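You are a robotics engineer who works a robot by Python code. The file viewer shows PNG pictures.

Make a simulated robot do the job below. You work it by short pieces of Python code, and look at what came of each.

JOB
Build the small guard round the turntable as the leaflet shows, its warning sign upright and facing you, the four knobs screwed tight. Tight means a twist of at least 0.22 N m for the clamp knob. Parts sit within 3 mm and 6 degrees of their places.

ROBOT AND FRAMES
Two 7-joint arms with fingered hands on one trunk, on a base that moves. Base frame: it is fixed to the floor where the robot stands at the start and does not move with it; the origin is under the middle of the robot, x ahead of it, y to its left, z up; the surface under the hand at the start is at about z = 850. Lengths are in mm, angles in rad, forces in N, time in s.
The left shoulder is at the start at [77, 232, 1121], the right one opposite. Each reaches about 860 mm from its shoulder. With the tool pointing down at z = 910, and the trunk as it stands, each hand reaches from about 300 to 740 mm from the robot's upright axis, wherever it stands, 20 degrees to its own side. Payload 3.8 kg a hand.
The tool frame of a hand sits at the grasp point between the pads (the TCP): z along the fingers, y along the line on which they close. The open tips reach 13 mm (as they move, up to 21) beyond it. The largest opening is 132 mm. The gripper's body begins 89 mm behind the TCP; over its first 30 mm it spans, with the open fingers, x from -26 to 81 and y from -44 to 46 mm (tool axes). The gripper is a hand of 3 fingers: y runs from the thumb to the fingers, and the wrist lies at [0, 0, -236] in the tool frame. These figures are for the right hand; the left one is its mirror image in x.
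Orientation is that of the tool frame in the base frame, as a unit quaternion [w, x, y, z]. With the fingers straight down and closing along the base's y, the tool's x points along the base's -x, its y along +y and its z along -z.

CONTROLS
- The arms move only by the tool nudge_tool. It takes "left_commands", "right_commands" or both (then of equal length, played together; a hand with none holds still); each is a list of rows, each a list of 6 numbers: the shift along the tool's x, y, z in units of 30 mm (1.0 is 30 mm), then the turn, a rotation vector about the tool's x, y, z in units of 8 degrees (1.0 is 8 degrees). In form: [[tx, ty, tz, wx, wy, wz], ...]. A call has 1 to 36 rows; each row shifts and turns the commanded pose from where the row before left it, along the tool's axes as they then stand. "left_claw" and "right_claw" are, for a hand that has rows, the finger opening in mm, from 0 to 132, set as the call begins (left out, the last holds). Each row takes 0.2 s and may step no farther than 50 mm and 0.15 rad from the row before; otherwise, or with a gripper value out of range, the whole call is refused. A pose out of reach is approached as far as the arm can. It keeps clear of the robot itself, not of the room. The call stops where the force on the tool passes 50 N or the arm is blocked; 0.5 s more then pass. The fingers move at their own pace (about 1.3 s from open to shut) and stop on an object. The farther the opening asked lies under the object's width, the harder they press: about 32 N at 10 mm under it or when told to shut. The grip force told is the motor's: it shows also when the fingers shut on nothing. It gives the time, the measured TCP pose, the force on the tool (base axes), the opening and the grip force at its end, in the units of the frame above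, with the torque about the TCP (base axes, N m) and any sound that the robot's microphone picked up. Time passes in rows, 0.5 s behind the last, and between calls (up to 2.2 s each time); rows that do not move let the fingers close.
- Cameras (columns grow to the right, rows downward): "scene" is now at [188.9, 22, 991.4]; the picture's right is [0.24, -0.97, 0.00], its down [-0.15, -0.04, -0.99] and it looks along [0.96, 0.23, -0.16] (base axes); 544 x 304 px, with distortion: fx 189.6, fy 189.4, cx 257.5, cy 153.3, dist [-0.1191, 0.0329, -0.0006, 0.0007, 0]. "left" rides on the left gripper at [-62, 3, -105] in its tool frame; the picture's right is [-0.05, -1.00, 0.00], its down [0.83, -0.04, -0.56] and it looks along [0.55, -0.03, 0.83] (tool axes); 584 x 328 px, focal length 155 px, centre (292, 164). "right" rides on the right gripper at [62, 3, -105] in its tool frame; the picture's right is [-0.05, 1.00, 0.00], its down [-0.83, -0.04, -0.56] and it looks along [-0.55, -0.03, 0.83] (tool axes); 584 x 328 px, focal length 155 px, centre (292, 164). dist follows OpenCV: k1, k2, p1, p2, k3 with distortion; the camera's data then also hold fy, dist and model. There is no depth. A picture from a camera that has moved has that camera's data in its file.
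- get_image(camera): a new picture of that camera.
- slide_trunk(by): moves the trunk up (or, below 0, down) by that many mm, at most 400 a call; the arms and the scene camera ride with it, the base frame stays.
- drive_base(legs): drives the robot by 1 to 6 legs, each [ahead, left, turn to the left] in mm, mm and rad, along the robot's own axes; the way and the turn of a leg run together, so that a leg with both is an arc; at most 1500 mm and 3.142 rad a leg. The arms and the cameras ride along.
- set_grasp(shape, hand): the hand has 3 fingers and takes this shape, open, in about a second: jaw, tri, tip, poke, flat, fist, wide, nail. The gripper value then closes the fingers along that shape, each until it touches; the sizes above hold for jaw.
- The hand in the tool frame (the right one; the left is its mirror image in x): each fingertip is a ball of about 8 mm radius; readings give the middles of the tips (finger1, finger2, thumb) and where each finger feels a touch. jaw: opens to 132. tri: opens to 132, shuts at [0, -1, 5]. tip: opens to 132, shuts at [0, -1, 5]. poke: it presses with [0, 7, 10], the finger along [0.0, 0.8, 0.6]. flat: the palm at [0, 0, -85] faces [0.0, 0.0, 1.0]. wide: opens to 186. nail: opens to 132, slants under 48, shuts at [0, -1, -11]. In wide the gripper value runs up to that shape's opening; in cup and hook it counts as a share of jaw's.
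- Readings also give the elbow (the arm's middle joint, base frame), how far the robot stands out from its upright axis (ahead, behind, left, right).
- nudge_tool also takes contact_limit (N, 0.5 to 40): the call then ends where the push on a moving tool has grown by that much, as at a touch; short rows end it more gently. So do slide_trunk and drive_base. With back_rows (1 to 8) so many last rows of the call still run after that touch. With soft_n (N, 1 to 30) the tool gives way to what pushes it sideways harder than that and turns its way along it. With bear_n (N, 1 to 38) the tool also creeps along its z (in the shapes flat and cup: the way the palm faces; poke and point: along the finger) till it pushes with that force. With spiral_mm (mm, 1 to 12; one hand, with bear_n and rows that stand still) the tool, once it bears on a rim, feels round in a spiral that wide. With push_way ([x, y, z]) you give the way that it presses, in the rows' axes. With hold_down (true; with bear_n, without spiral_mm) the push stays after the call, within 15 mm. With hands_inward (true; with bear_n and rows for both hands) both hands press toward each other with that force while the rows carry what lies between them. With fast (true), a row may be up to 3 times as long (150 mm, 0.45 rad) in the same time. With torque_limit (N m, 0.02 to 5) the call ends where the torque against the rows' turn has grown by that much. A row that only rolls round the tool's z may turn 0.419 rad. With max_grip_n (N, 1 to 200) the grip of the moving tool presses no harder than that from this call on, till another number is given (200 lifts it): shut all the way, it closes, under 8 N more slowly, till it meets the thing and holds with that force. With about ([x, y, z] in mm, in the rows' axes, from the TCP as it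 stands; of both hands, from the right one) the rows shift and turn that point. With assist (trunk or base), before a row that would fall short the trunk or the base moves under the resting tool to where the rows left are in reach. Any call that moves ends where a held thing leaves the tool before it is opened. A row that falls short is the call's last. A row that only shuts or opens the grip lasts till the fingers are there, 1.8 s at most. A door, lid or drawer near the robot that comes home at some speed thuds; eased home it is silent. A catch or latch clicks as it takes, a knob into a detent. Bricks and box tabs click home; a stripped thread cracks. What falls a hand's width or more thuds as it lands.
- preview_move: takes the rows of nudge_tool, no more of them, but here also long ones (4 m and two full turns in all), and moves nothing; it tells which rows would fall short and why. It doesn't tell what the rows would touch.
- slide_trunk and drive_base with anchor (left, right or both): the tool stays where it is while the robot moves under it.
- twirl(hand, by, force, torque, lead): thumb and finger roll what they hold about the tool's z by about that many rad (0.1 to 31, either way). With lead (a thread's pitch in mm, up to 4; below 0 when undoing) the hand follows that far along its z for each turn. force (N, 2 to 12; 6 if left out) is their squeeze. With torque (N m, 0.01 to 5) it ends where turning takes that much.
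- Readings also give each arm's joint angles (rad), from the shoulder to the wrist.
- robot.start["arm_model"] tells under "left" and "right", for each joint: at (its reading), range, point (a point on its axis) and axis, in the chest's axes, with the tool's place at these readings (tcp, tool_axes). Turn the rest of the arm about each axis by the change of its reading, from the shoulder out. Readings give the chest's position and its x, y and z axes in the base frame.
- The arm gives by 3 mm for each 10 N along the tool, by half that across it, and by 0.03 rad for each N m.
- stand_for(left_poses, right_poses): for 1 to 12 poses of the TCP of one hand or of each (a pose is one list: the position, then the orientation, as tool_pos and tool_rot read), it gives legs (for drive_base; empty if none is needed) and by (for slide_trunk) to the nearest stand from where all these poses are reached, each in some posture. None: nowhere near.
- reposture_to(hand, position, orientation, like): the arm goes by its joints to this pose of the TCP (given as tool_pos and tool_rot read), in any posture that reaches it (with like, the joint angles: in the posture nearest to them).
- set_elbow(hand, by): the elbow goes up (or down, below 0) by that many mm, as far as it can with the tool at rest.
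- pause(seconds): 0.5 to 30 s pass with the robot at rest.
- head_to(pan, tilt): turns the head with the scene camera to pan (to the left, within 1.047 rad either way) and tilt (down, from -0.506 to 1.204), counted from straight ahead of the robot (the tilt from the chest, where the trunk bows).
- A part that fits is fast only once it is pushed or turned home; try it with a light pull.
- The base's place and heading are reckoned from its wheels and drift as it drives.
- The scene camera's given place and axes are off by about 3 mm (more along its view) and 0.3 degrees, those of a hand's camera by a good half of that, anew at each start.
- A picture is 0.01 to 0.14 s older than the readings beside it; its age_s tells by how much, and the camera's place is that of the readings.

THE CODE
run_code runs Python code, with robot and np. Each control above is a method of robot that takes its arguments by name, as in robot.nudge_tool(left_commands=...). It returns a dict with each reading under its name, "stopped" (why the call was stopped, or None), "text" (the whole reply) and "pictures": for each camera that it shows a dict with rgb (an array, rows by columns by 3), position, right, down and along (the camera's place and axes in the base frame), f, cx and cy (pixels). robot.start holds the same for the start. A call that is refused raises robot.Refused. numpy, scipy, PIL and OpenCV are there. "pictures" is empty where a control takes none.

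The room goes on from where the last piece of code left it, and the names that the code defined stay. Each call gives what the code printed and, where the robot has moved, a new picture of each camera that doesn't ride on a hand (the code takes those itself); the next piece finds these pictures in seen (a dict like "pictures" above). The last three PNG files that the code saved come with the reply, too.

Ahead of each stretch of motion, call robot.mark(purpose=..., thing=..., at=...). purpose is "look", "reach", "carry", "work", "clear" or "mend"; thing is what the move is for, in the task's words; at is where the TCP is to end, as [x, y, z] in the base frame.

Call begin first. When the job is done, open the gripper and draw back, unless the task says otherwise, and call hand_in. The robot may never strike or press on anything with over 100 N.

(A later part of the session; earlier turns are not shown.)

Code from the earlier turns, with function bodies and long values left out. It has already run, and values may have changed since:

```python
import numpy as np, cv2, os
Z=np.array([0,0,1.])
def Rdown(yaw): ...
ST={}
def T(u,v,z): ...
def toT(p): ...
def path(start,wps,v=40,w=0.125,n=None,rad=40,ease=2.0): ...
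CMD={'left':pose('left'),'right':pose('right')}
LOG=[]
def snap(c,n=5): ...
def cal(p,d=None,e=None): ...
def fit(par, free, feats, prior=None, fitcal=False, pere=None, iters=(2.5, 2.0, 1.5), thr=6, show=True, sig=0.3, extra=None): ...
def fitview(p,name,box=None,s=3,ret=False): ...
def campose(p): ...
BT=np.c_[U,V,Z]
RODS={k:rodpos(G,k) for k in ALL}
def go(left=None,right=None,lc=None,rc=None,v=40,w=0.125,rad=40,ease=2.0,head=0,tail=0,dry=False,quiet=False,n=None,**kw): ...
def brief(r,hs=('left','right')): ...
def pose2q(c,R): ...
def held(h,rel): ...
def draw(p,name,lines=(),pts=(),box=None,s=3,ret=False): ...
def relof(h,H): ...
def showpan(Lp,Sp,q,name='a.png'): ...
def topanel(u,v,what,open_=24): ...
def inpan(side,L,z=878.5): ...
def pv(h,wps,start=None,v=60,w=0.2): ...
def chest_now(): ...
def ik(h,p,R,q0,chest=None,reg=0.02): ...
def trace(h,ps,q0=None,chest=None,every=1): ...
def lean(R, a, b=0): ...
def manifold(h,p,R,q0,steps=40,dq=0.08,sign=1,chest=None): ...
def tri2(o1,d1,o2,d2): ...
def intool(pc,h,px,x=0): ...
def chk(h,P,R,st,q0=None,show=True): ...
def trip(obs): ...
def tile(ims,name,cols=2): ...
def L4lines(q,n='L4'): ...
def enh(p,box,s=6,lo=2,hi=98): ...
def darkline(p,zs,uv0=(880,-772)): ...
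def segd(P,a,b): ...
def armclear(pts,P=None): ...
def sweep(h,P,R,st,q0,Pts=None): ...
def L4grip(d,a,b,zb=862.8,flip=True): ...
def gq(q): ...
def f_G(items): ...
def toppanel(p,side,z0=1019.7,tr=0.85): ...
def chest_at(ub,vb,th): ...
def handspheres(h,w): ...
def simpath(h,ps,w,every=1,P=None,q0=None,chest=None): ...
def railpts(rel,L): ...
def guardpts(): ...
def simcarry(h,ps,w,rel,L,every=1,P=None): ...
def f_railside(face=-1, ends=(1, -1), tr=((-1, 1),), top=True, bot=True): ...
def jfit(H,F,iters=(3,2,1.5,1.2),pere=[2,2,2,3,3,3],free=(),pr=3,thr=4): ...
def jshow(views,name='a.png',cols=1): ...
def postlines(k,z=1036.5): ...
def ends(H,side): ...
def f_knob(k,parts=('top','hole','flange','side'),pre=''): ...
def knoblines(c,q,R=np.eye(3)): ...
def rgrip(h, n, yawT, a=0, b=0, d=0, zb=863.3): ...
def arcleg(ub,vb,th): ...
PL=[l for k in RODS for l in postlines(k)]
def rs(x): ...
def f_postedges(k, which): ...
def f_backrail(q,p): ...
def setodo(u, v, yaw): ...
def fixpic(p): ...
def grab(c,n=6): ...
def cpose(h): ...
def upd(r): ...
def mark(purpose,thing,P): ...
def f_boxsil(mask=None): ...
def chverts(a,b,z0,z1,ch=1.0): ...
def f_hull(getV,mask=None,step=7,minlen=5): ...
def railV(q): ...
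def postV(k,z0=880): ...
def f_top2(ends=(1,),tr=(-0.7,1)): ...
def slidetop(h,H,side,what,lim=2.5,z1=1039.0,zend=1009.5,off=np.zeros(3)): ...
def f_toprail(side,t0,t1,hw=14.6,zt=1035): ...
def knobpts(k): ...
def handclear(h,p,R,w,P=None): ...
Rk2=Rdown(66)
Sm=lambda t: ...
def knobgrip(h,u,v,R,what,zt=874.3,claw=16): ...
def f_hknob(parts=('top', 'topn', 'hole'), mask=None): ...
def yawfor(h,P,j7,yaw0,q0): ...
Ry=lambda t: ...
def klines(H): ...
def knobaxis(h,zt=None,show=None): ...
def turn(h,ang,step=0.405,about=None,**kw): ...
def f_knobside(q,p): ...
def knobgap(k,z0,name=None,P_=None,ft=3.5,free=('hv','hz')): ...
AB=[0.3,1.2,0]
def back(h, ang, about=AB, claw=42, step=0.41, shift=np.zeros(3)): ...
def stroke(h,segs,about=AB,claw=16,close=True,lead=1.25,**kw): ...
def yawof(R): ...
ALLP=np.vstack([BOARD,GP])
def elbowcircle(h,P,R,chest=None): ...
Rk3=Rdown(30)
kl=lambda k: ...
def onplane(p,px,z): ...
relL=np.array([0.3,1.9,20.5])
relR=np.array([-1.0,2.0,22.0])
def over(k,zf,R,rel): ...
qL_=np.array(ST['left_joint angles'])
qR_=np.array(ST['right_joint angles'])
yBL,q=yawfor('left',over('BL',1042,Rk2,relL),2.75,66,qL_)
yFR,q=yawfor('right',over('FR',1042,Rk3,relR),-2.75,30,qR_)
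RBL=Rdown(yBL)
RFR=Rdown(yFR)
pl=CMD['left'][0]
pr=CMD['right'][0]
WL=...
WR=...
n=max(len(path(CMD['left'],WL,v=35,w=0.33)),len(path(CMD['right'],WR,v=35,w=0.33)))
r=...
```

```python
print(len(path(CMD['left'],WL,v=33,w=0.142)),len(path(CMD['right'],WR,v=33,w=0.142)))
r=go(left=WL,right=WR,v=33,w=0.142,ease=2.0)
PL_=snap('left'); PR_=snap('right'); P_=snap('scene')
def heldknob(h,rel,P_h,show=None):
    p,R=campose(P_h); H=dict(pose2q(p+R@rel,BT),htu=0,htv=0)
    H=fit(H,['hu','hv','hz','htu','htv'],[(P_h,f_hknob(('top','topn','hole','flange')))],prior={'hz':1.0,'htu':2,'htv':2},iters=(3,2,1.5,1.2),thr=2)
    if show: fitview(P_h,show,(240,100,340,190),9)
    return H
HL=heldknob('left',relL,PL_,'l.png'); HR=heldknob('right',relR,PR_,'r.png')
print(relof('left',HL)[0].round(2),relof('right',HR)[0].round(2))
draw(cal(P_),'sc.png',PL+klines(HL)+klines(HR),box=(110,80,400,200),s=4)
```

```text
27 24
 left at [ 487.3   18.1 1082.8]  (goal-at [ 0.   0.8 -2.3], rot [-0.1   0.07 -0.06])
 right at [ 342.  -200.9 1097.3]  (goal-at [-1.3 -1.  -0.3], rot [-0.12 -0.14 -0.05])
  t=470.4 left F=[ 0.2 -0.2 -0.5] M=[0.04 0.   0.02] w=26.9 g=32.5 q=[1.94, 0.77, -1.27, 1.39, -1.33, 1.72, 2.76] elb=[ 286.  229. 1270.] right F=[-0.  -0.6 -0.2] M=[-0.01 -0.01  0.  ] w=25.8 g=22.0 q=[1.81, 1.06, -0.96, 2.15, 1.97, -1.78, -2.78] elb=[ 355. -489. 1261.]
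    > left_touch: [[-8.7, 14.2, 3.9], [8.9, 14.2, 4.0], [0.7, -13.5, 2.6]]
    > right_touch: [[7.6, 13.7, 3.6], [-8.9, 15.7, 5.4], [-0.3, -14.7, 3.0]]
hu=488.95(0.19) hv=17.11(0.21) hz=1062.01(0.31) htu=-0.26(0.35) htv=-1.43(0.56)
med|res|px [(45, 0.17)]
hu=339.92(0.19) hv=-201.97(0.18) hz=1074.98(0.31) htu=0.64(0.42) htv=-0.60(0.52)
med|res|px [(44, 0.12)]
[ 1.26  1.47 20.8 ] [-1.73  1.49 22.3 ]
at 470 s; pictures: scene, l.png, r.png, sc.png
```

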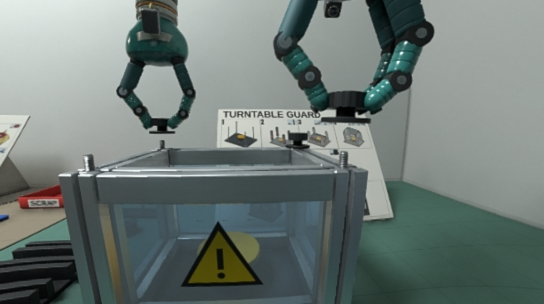

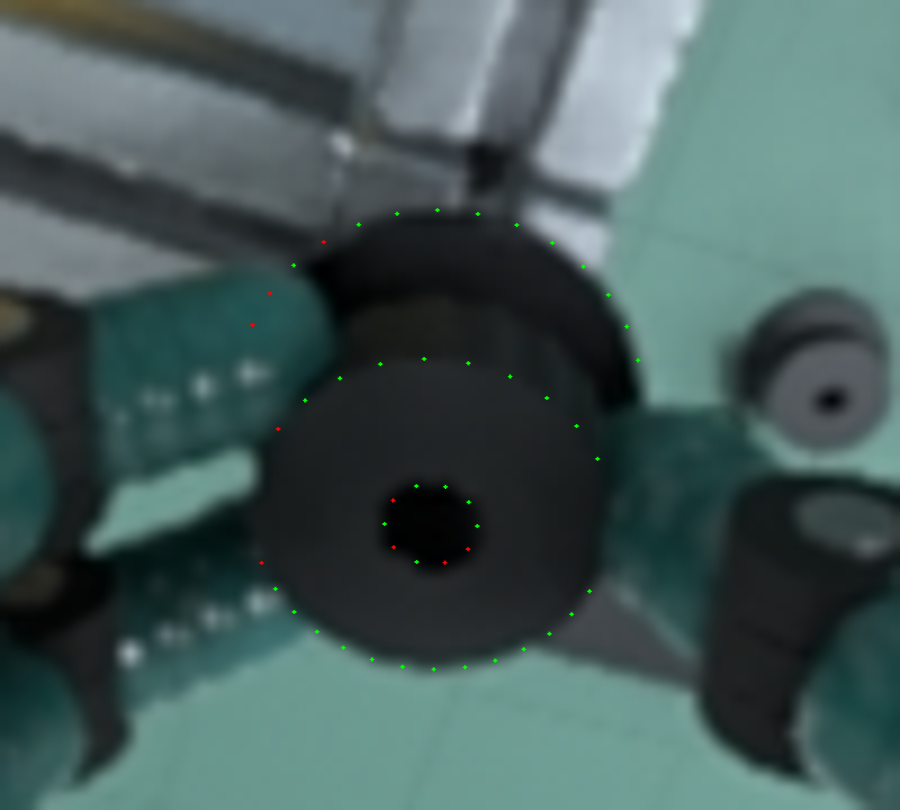

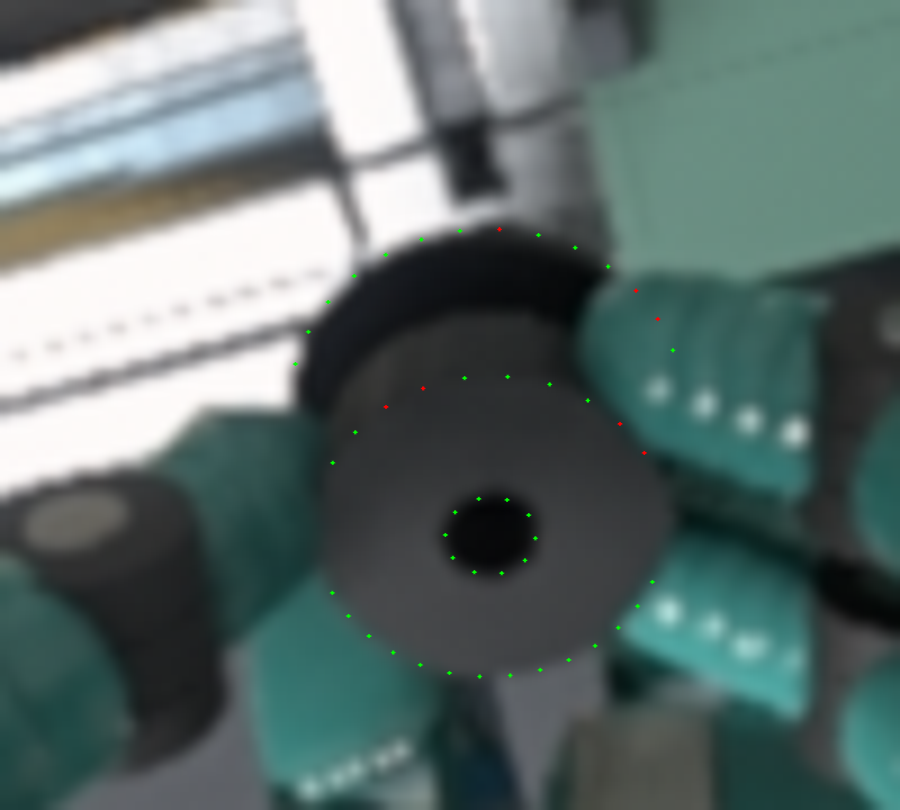

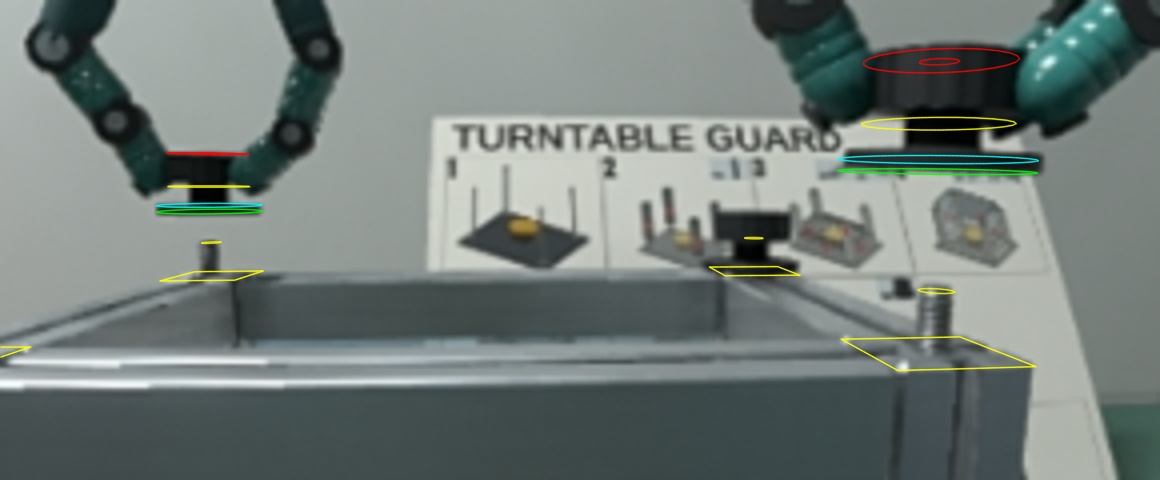

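```python
def raillines():
    L=[]
    for a,b in (('FL','BL'),('BL','BR'),('BR','FR'),('FR','FL')):
        A=RODS[a]*[1,1,0]; B=RODS[b]*[1,1,0]; e=(B-A)/np.linalg.norm(B-A); nn=np.cross(Z,e)
        L.append((np.linspace(A+e*15,B-e*15,10)+Z*1035.5,(255,0,255)))
    return L
a=draw(cal(PL_),'l.png',PL+raillines()+klines(HL),box=(220,50,360,190),s=7)
a=draw(cal(PR_),'r.png',PL+raillines()+klines(HR),box=(220,50,360,190),s=7)
draw(cal(P_),'sc.png',PL+klines(HL),box=(140,110,185,155),s=18)
```

```text
at 470 s; pictures: l.png, r.png, sc.png
```

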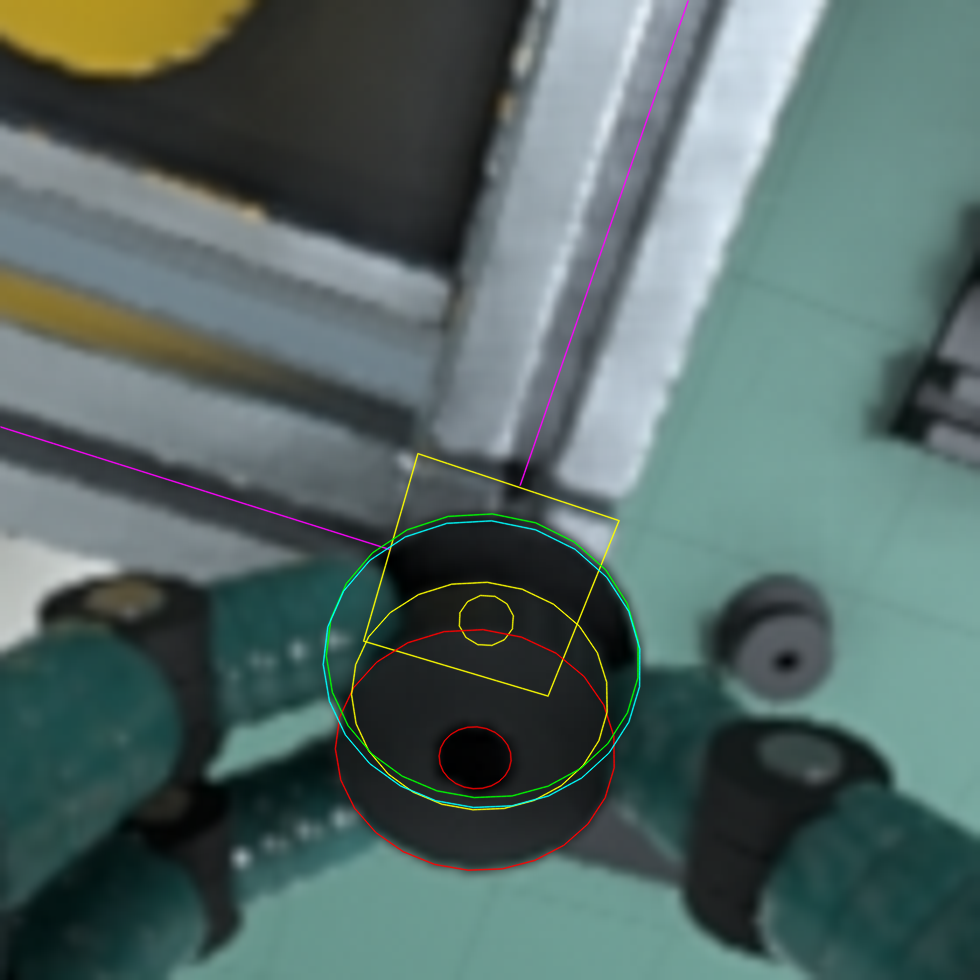

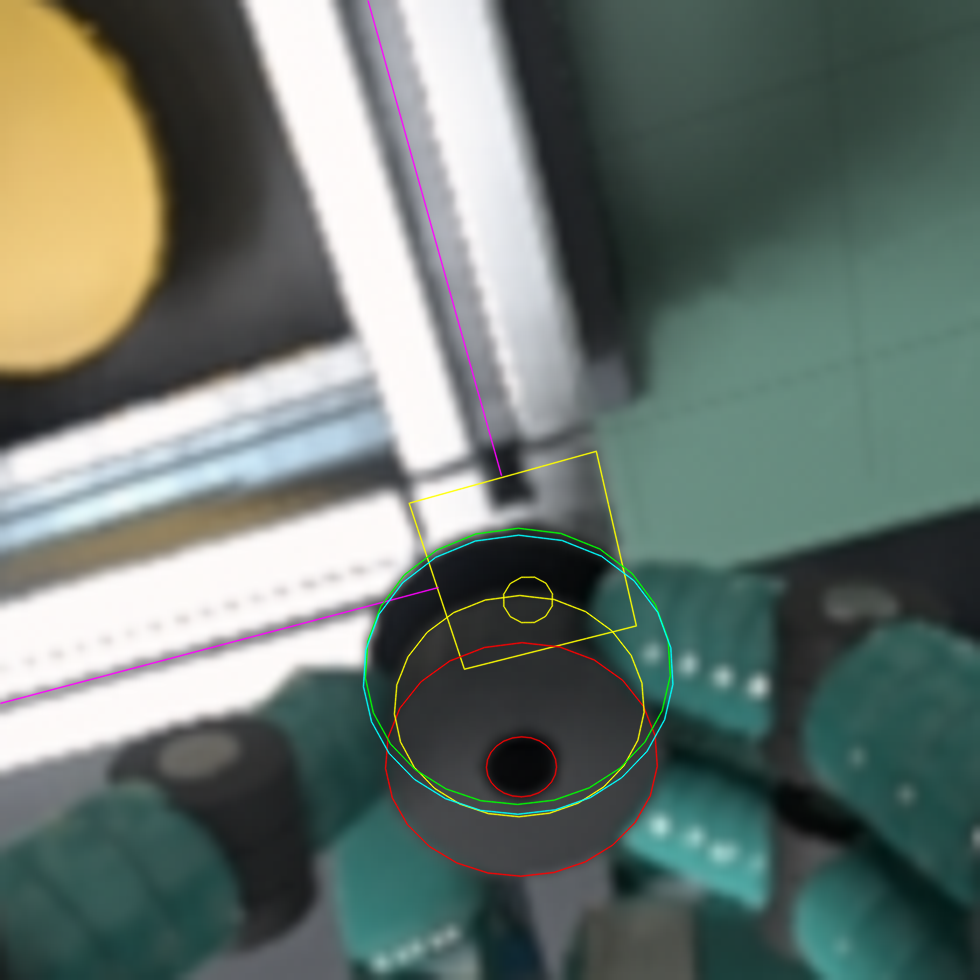

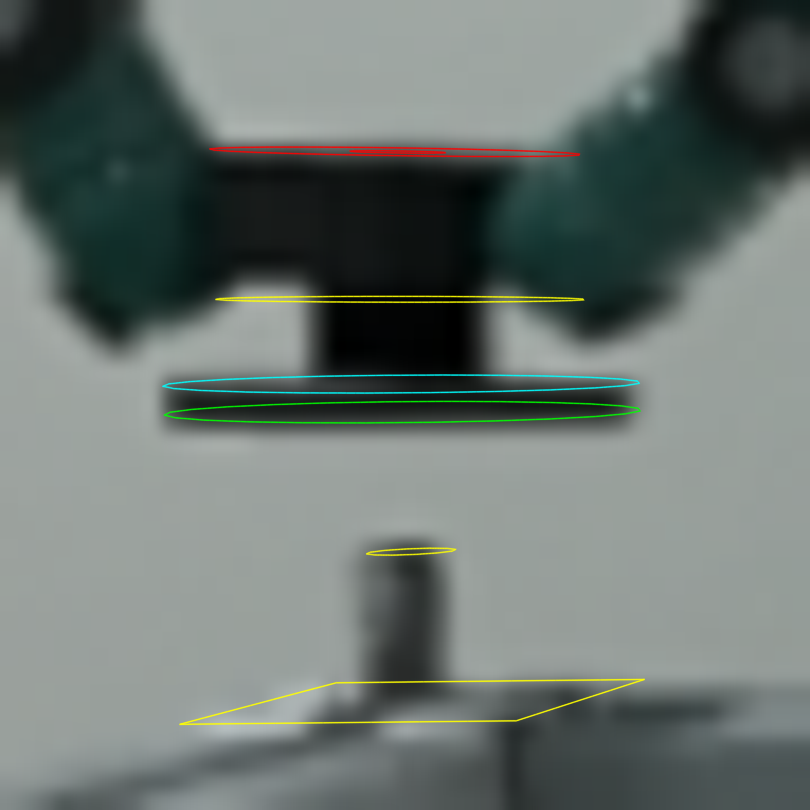

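```python
relHL=relof('left',HL); relHR=relof('right',HR)
pl,Rl=CMD['left']; d=T(-1.3,-0.7,0)
mark("carry","clamp knob",pl+d-Z*20)
r=go(left=[(pl+d-Z*6,Rl,2),(pl+d-Z*23,Rl)],v=3.5,ease=1.0,contact_limit=3)
print(r['stopped']); c,Rh=held('left',relHL); print(toT(c).round(1))
H=knobgap('BL',c[2]-1,'gap.png',free=('hv','hz','ft'))
```

```text
left at [ 486.3   18.1 1070. ]  (goal-at [ -0.3  -0.6 -10.2], rot [-0.2  -0.07  0.04])
  t=472.1 left F=[ 1.1  2.2 -0.7] M=[ 0.1  -0.02  0.02] w=26.9 g=32.1 q=[1.92, 0.78, -1.28, 1.41, -1.35, 1.7, 2.76] elb=[ 283.  235. 1264.]
    > left_touch: [[-8.8, 15.1, 4.3], [9.1, 16.3, 4.2], [-0.2, -13.1, 3.2]]
    > right_touch: [[8.1, 13.8, 3.7], [-9.4, 16.8, 5.4], [0.3, -13.2, 2.7]]
    > stopped in row 6 (left hand): the force on the tool changed by as much as was asked; the commanded pose now lies on the row's line, as far along as the tool got
stopped in row 6 (left hand): the force on the tool changed by as much as was asked; the commanded pose now lies on the row's line, as far along as the tool got
[ 487.9   17.1 1049.2]
hv=17.44(0.26) hz=1048.31(0.17) ft=4.92(0.31)
med|res|px [(30, 0.22)]
at 472 s; pictures: scene, gap.png
```

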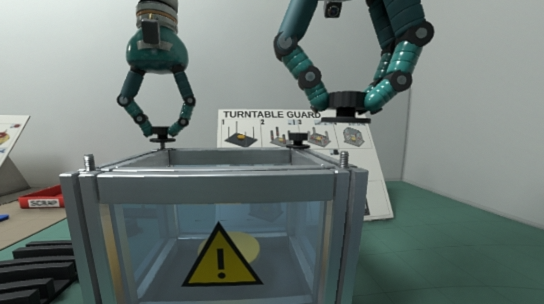

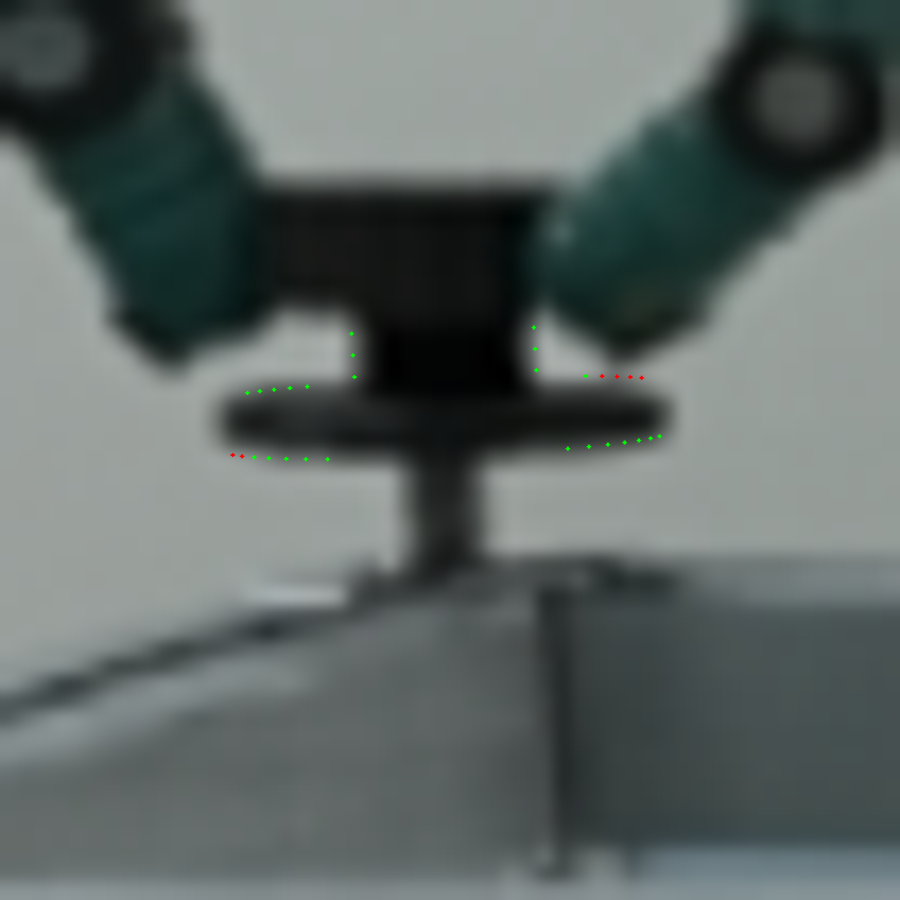

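```python
pl,Rl=CMD['left']; d=T(0.3,0.6,0)
r=go(left=[(pl+d-Z*2,Rl,1),(pl+d-Z*10,Rl)],v=2.0,ease=1.0,contact_limit=4)
print(r['stopped']); c,Rh=held('left',relHL); print(toT(c).round(1))
H=knobgap('BL',c[2]-0.5,'gap.png',free=('hv','hz'))
```

```text
left at [ 487.3   18.9 1066.6]  (goal-at [-0.7 -0.2 -6.6], rot [-0.18 -0.05  0.06])
  t=473.8 left F=[0.7 1.3 1.4] M=[ 0.05 -0.02  0.02] w=26.4 g=31.7 q=[1.92, 0.78, -1.28, 1.41, -1.35, 1.69, 2.76] elb=[ 285.  236. 1260.]
    > left_touch: [[-8.9, 15.3, 3.5], [9.5, 14.3, 3.8], [0.2, -13.1, 3.2]]
    > right_touch: [[7.9, 13.6, 3.2], [-8.6, 16.0, 5.3], [1.0, -14.3, 3.2]]
    > stopped in row 6 (left hand): the force on the tool changed by as much as was asked; the commanded pose now lies on the row's line, as far along as the tool got
stopped in row 6 (left hand): the force on the tool changed by as much as was asked; the commanded pose now lies on the row's line, as far along as the tool got
[ 488.9   17.9 1045.8]
hv=17.36(0.27) hz=1045.33(0.15)
med|res|px [(30, 0.29)]
at 474 s; pictures: scene, gap.png
```

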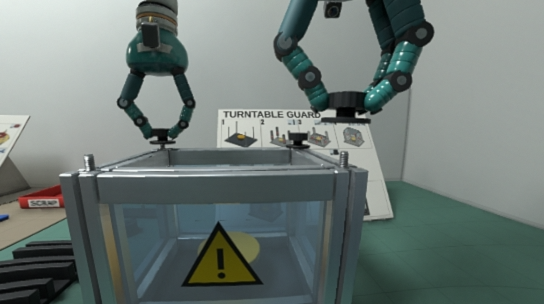

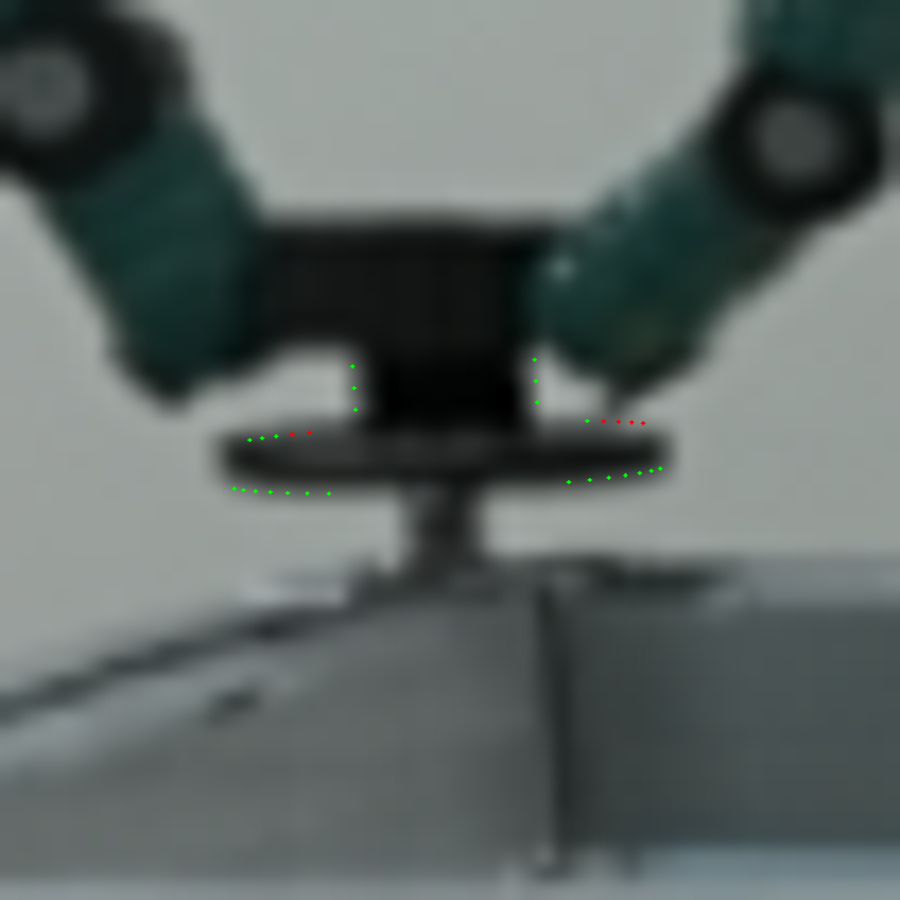

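```python
ABL=[0.6,1.5,0]
mark("work","clamp knob",CMD['left'][0]-Z*4)
r=stroke('left',[(5.55,0.4)],about=ABL,lead=0,bear_n=3,torque_limit=0.15)
c,Rh=held('left',relHL); print(toT(c).round(1))
H=knobgap('BL',c[2]-0.5,'gap.png',free=('hv','hz'))
```

```text
t=477.9 left F=[-0.3  4.1  3.5] M=[-0.02 -0.06  0.07] w=26.3 g=31.7 q=[1.78, 0.73, -1.06, 1.43, -1.5, 1.82, -2.75] elb=[ 297.  234. 1225.]
    > left_touch: [[-8.7, 13.7, 4.3], [8.9, 15.2, 4.1], [0.2, -14.3, 2.1]]
    > right_touch: [[8.2, 14.8, 3.7], [-8.2, 15.9, 5.1], [-0.5, -13.7, 2.7]]
   stopped None | j7 turned 5.52 rad, dz -7.16, at [ 486.2   18.8 1059.5] tilt [0.09 0.22] tips [[-11.4, 18.9, 4.4], [11.8, 18.6, 4.0], [-0.4, -19.3, 2.8]]
[ 488.1   19.2 1038.7]
hv=18.34(0.24) hz=1037.57(0.19)
med|res|px [(23, 0.23)]
at 478 s; pictures: scene, gap.png
```

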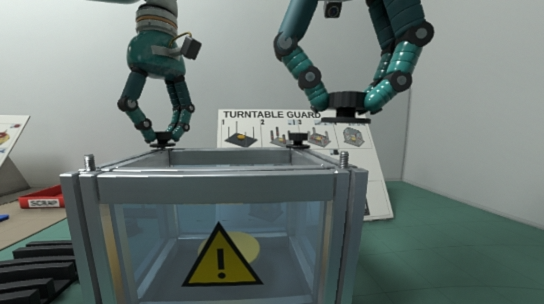

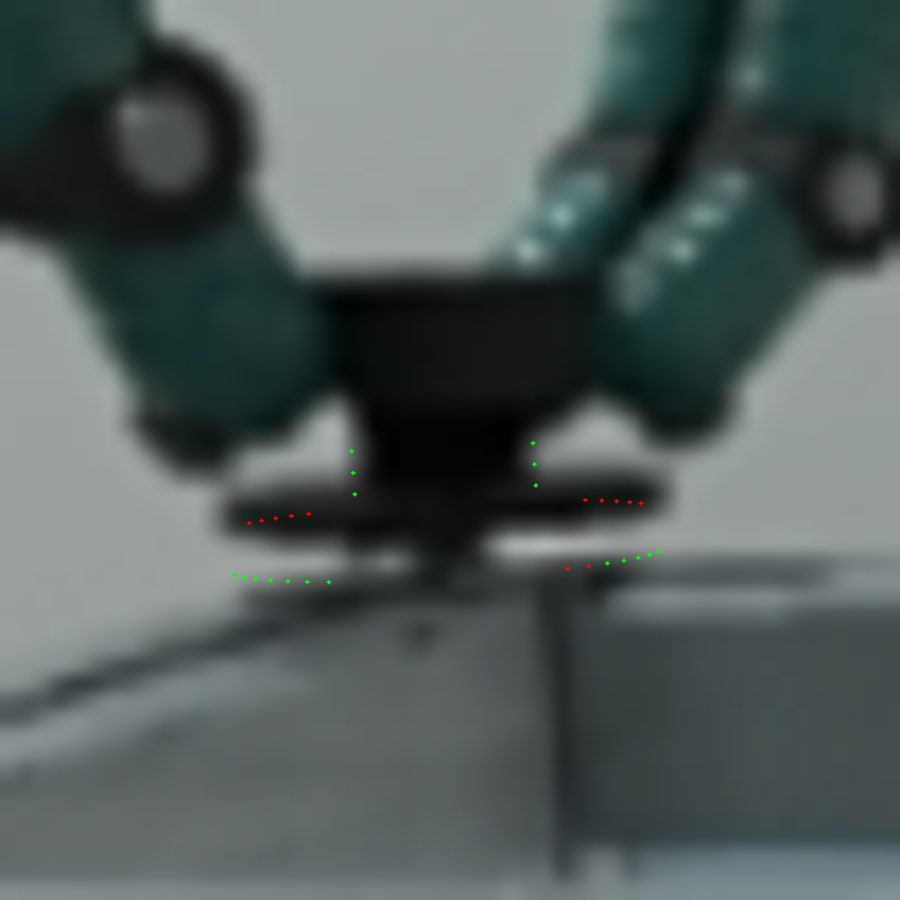

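```python
H=knobgap('BL',1041.3,None,free=('hv','hz'))
tgt=T(488.3,18.0,1062.0)-CMD['left'][1]@np.array(ABL)
r=back('left',5.55,about=ABL,shift=tgt-CMD['left'][0])
t=knobaxis('left',show='ax.png')
H=knobgap('BL',1041.3,'gap.png',free=('hv','hz'))
```

```text
hv=18.26(0.24) hz=1040.85(0.12)
med|res|px [(30, 0.16)]
  t=482.7 left F=[-0.2  0.5 -0.1] M=[ 0.    0.01 -0.02] w=41.1 g=0.0 q=[1.99, 0.79, -1.41, 1.42, -1.27, 1.6, 2.75] elb=[ 281.  231. 1283.]
    > right_touch: [[8.7, 14.1, 3.8], [-9.0, 15.2, 5.0], [0.4, -13.7, 2.9]]
   at [ 486.4   17.9 1062.6]
   knob top in tool [ 1.31 -0.62 -1.34] world [ 487.5   18.8 1040.4]
hv=18.87(0.30) hz=1040.90(0.11)
med|res|px [(30, 0.1)]
at 483 s; pictures: scene, ax.png, gap.png
```

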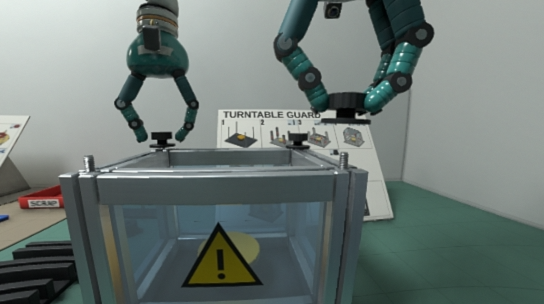

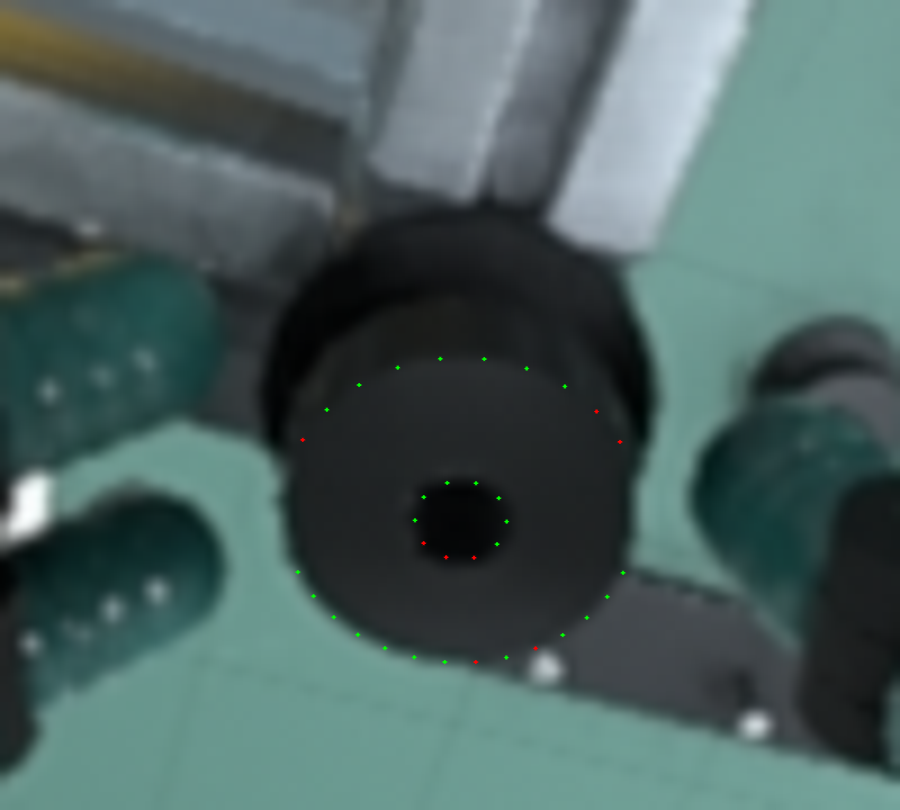

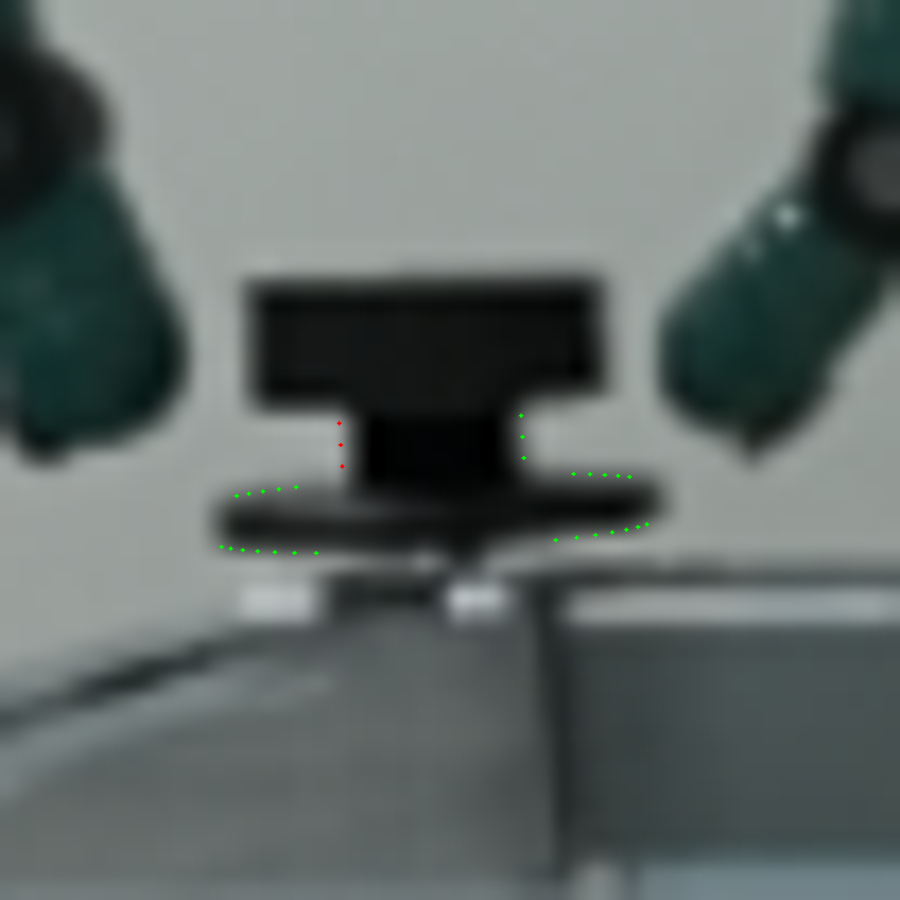

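```python
def stroke(h,segs,about=AB,claw=16,close=True,lead=1.25,pre=None,**kw):
    rows=[[0.]*6] if close else []
    if pre is not None and np.linalg.norm(pre)>0.8: rows=[[float(x/30) for x in pre]+[0,0,0]]+rows
    for ang,step in segs:
        n=int(np.ceil(abs(ang)/step-1e-6)); a=ang/n
        rows+=[[0,0,float(a/2/np.pi*lead/30),0,0,float(a/np.radians(8))] for _ in range(n)]
    args={h+'_commands':rows,'about':[float(x) for x in about]}
    if close: args[h+'_claw']=float(claw)
    j0=ST[h+'_joint angles'][6]; z0=cpose(h)[0][2]; R0=cpose(h)[1]
    r=upd(robot.nudge_tool(**args,**kw)); LOG.append(r['text']); CMD[h]=cpose(h); brief(r,(h,))
    print('   stopped',r['stopped'],'| j7 turned %.2f rad, dz %.2f, at'%(abs(r[h+'_joint angles'][6]-j0),CMD[h][0][2]-z0),toT(CMD[h][0]).round(1),'tilt',np.degrees(toT(CMD[h][1][:,2])[:2]).round(2),'tips',r[h+'_fingertips']); return r
def rewind(h,cen,zf,ab,ang=None):
    j=ST[h+'_joint angles'][6]; a=min(5.65,abs(j-(2.78 if h=='left' else -2.78))+0.05) if ang is None else ang
    tgt=cen*[1,1,0]+Z*(zf+21.0)-CMD[h][1]@np.array(ab)
    r=back(h,a,about=ab,shift=tgt-CMD[h][0]); t=knobaxis(h); return np.r_[(t-np.array(ab))[:2]*0.7,0]
ABL=[0.6,1.2,0]
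pre=np.r_[(t-np.array(ABL))[:2]*0.7,0]; zf=1040.9; cen=T(487.8,18.5,0)
for i in range(3):
    kw=dict(bear_n=2,lead=0) if i==0 else dict(max_grip_n=14)
    r=stroke('left',[(5.6,0.4)],about=ABL,pre=pre,torque_limit=0.15,**kw)
    H=knobgap('BL',zf-1.1,'gap%d.png'%i,free=('hv','hz')); 
    if r['stopped'] or abs(H['hz']-(zf-1.1))>0.7: break
    zf=H['hz']
    pre=rewind('left',cen,zf,ABL)
```

```text
t=486.9 left F=[-3.2  0.3  2.6] M=[-0.06 -0.04  0.06] w=26.1 g=32.2 q=[1.8, 0.74, -1.09, 1.42, -1.48, 1.8, -2.81] elb=[ 291.  234. 1228.]
    > left_touch: [[-7.9, 15.2, 4.2], [8.4, 16.5, 4.2], [1.3, -14.0, 3.2]]
    > right_touch: [[8.0, 13.8, 4.2], [-9.4, 16.0, 4.9], [0.0, -14.3, 2.9]]
   stopped None | j7 turned 5.56 rad, dz -1.98, at [ 485.5   18.1 1060.6] tilt [0.09 0.02] tips [[-11.9, 18.4, 5.7], [12.0, 18.5, 4.0], [0.3, -20.6, 2.8]]
hv=18.51(0.26) hz=1039.67(0.12)
med|res|px [(30, 0.13)]
  t=491.3 left F=[ 0.3 -0.2  0.3] M=[ 0.01 -0.01 -0.01] w=41.1 g=0.0 q=[1.94, 0.79, -1.34, 1.42, -1.32, 1.64, 2.8] elb=[ 283.  235. 1268.]
    > right_touch: [[7.9, 13.1, 3.8], [-9.4, 14.5, 4.1], [-0.1, -13.9, 2.8]]
   at [ 487.8   19.2 1058.8]
   knob top in tool [-0.05  0.88 -2.81] world [ 488.1   18.3 1038.1]
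  t=495.4 left F=[-1.9  2.3  1. ] M=[-0.01 -0.01  0.03] w=22.6 g=14.4 q=[1.8, 0.73, -1.09, 1.42, -1.48, 1.8, -2.77] elb=[ 295.  237. 1226.]
    > left_touch: [[-8.2, 16.1, 5.2], [7.1, 15.5, 5.1], [-1.4, -13.8, 4.2]]
    > right_touch: [[8.4, 12.0, 4.3], [-9.1, 15.1, 5.4], [0.2, -14.8, 2.9]]
   stopped None | j7 turned 5.58 rad, dz -0.66, at [ 487.7   19.8 1058.1] tilt [-0.21  0.23] tips [[-11.6, 19.6, 4.6], [11.3, 18.6, 5.2], [0.4, -20.7, 5.0]]
hv=18.16(0.26) hz=1038.56(0.14)
med|res|px [(27, 0.19)]
  t=499.7 left F=[ 0.3 -0.2  0. ] M=[-0.01 -0.01  0.  ] w=40.8 g=0.1 q=[1.93, 0.78, -1.33, 1.42, -1.33, 1.65, 2.81] elb=[ 284.  233. 1266.]
    > right_touch: [[7.9, 14.1, 3.6], [-8.1, 15.1, 5.4], [0.7, -13.6, 3.0]]
   at [ 486.7   17.4 1060.1]
   knob top in tool [ 0.69  0.31 -1.7 ] world [ 487.4   17.4 1038.3]
  t=503.6 left F=[0.3 1.7 0.4] M=[-0.04  0.03  0.02] w=24.4 g=13.8 q=[1.79, 0.73, -1.08, 1.43, -1.49, 1.81, -2.76] elb=[ 293.  235. 1220.]
    > left_touch: [[-8.8, 14.0, 4.9], [9.7, 13.5, 5.5], [-0.4, -14.3, 2.1]]
    > right_touch: [[8.0, 14.3, 3.5], [-10.0, 14.8, 4.9], [-0.1, -14.1, 3.3]]
   stopped None | j7 turned 5.57 rad, dz -1.78, at [ 485.9   18.7 1058.3] tilt [ 0.   -0.06] tips [[-11.8, 19.3, 4.9], [12.1, 18.3, 4.6], [-0.6, -19.2, 3.4]]
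hv=18.54(0.27) hz=1037.68(0.12)
med|res|px [(25, 0.1)]
  t=507.9 left F=[ 0.  -0.8  0.6] M=[0.03 0.03 0.02] w=42.0 g=0.0 q=[2.06, 0.8, -1.52, 1.43, -1.2, 1.53, 2.77] elb=[ 277.  233. 1294.]
    > right_touch: [[8.1, 14.1, 4.0], [-8.6, 15.0, 4.8], [0.4, -13.9, 3.2]]
   at [ 486.1   19.5 1059. ]
   knob top in tool [ 1.45  0.4  -2.44] world [ 487.6   19.6 1037.9]
at 508 s; pictures: scene, gap0.png, gap1.png, gap2.png
```

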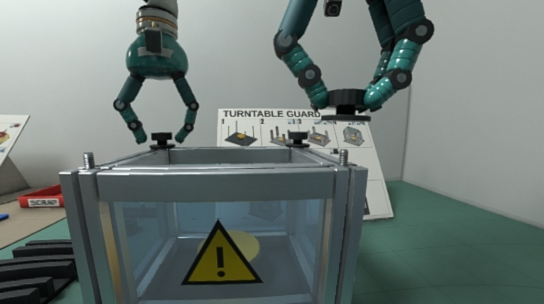

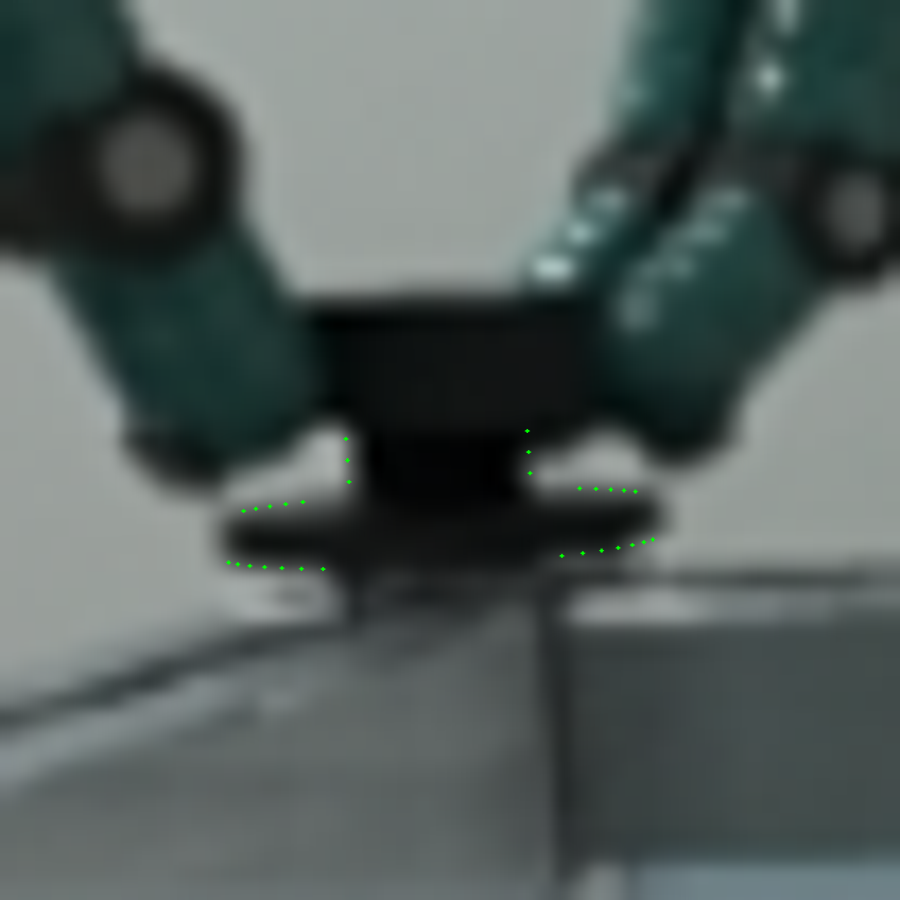

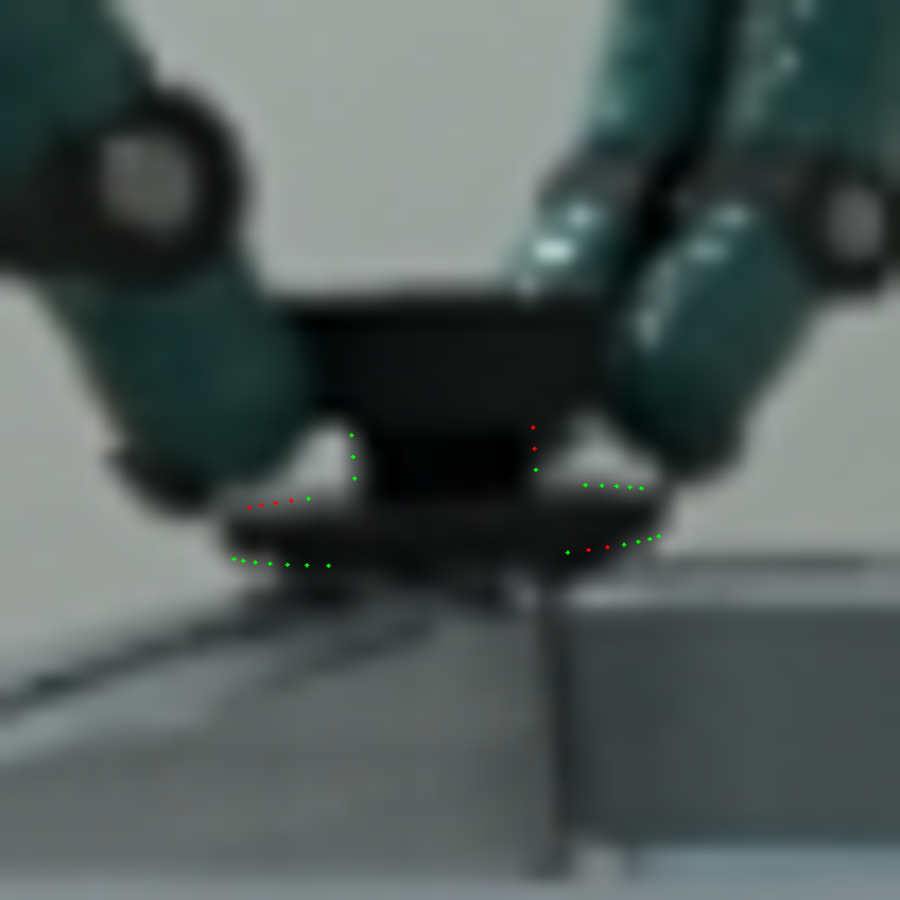

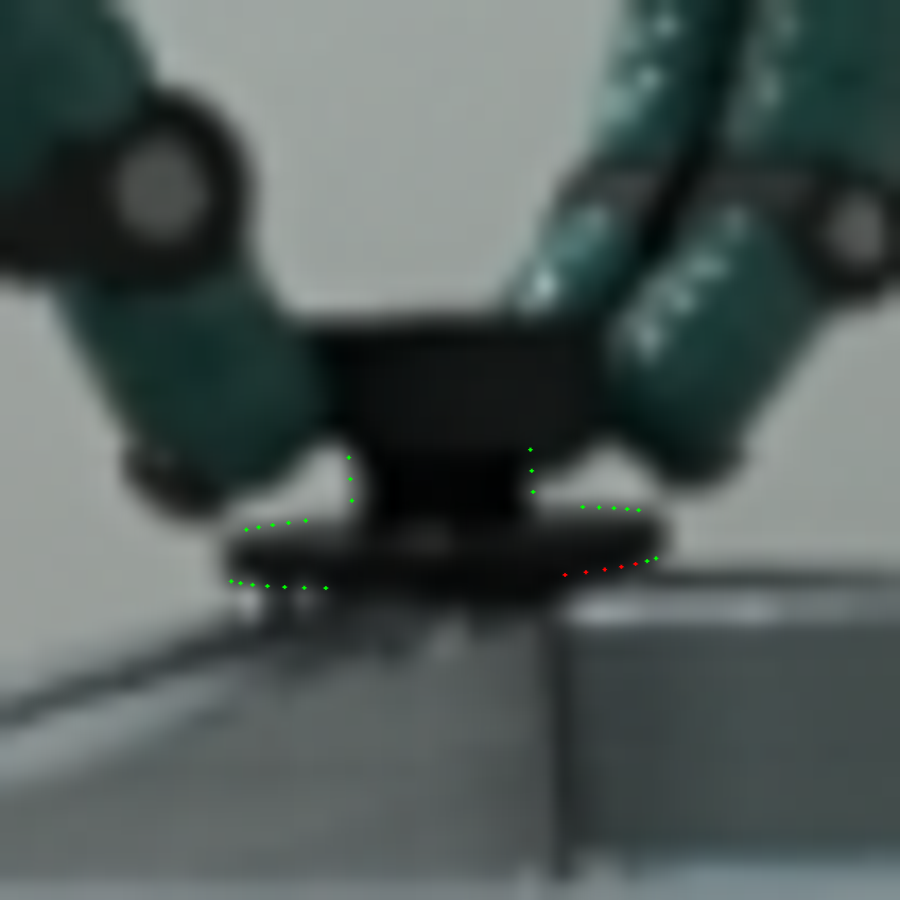

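```python
r=stroke('left',[(5.2,0.25)],about=ABL,pre=pre,torque_limit=0.12,max_grip_n=14)
H=knobgap('BL',1036.9,'gap.png',free=('hv','hz'))
if r['stopped']:
    m0=r['left_ft_torque'][2]; print('m0',m0)
    r=stroke('left',[(0.8,0.04)],about=ABL,torque_limit=float(np.clip(0.34-m0,0.2,0.38)),max_grip_n=200,lead=0)
print(ST['right_grip_force'],ST['right_gripper_width'])
```

```text
t=513.3 left F=[-0.5  0.1 -0.1] M=[ 0.01 -0.03 -0.19] w=25.3 g=13.4 q=[1.84, 0.75, -1.17, 1.43, -1.43, 1.74, -1.89] elb=[ 288.  236. 1236.]
    > left_touch: [[-8.0, 14.8, 5.4], [7.6, 15.2, 3.8], [-1.3, -15.1, 4.3]]
    > right_touch: [[8.0, 13.9, 4.6], [-8.8, 16.0, 5.3], [-0.1, -13.1, 2.6]]
    > stopped in row 23 (left hand): the torque grew by the amount asked; the commanded pose is now the measured one
   stopped stopped in row 23 (left hand): the torque grew by the amount asked; the commanded pose is now the measured one | j7 turned 4.66 rad, dz -2.45, at [ 486.3   17.6 1056.5] tilt [-0.    0.01] tips [[-12.2, 18.6, 4.3], [12.5, 19.3, 3.0], [-0.3, -20.4, 4.2]]
hv=16.80(0.33) hz=1036.43(0.13)
med|res|px [(28, 0.18)]
m0 -0.19
  t=517.1 left F=[ 0.1  0.9 -0.5] M=[0.02 0.   0.21] w=24.5 g=27.5 q=[1.83, 0.75, -1.15, 1.43, -1.45, 1.76, -2.24] elb=[ 289.  234. 1232.]
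    > left_touch: [[-8.6, 15.5, 4.9], [9.0, 13.2, 4.4], [-0.2, -13.5, 3.8]]
    > right_touch: [[8.0, 13.7, 4.0], [-9.3, 16.3, 4.7], [0.5, -14.3, 3.4]]
    > stopped in row 11 (left hand): the torque grew by the amount asked; the commanded pose is now the measured one
   stopped stopped in row 11 (left hand): the torque grew by the amount asked; the commanded pose is now the measured one | j7 turned 0.35 rad, dz -0.24, at [ 486.4   19.8 1056.3] tilt [0.16 0.25] tips [[-12.2, 18.6, 4.3], [12.0, 17.4, 3.9], [0.1, -20.3, 3.5]]
20.9 25.5
at 517 s; pictures: scene, gap.png
```

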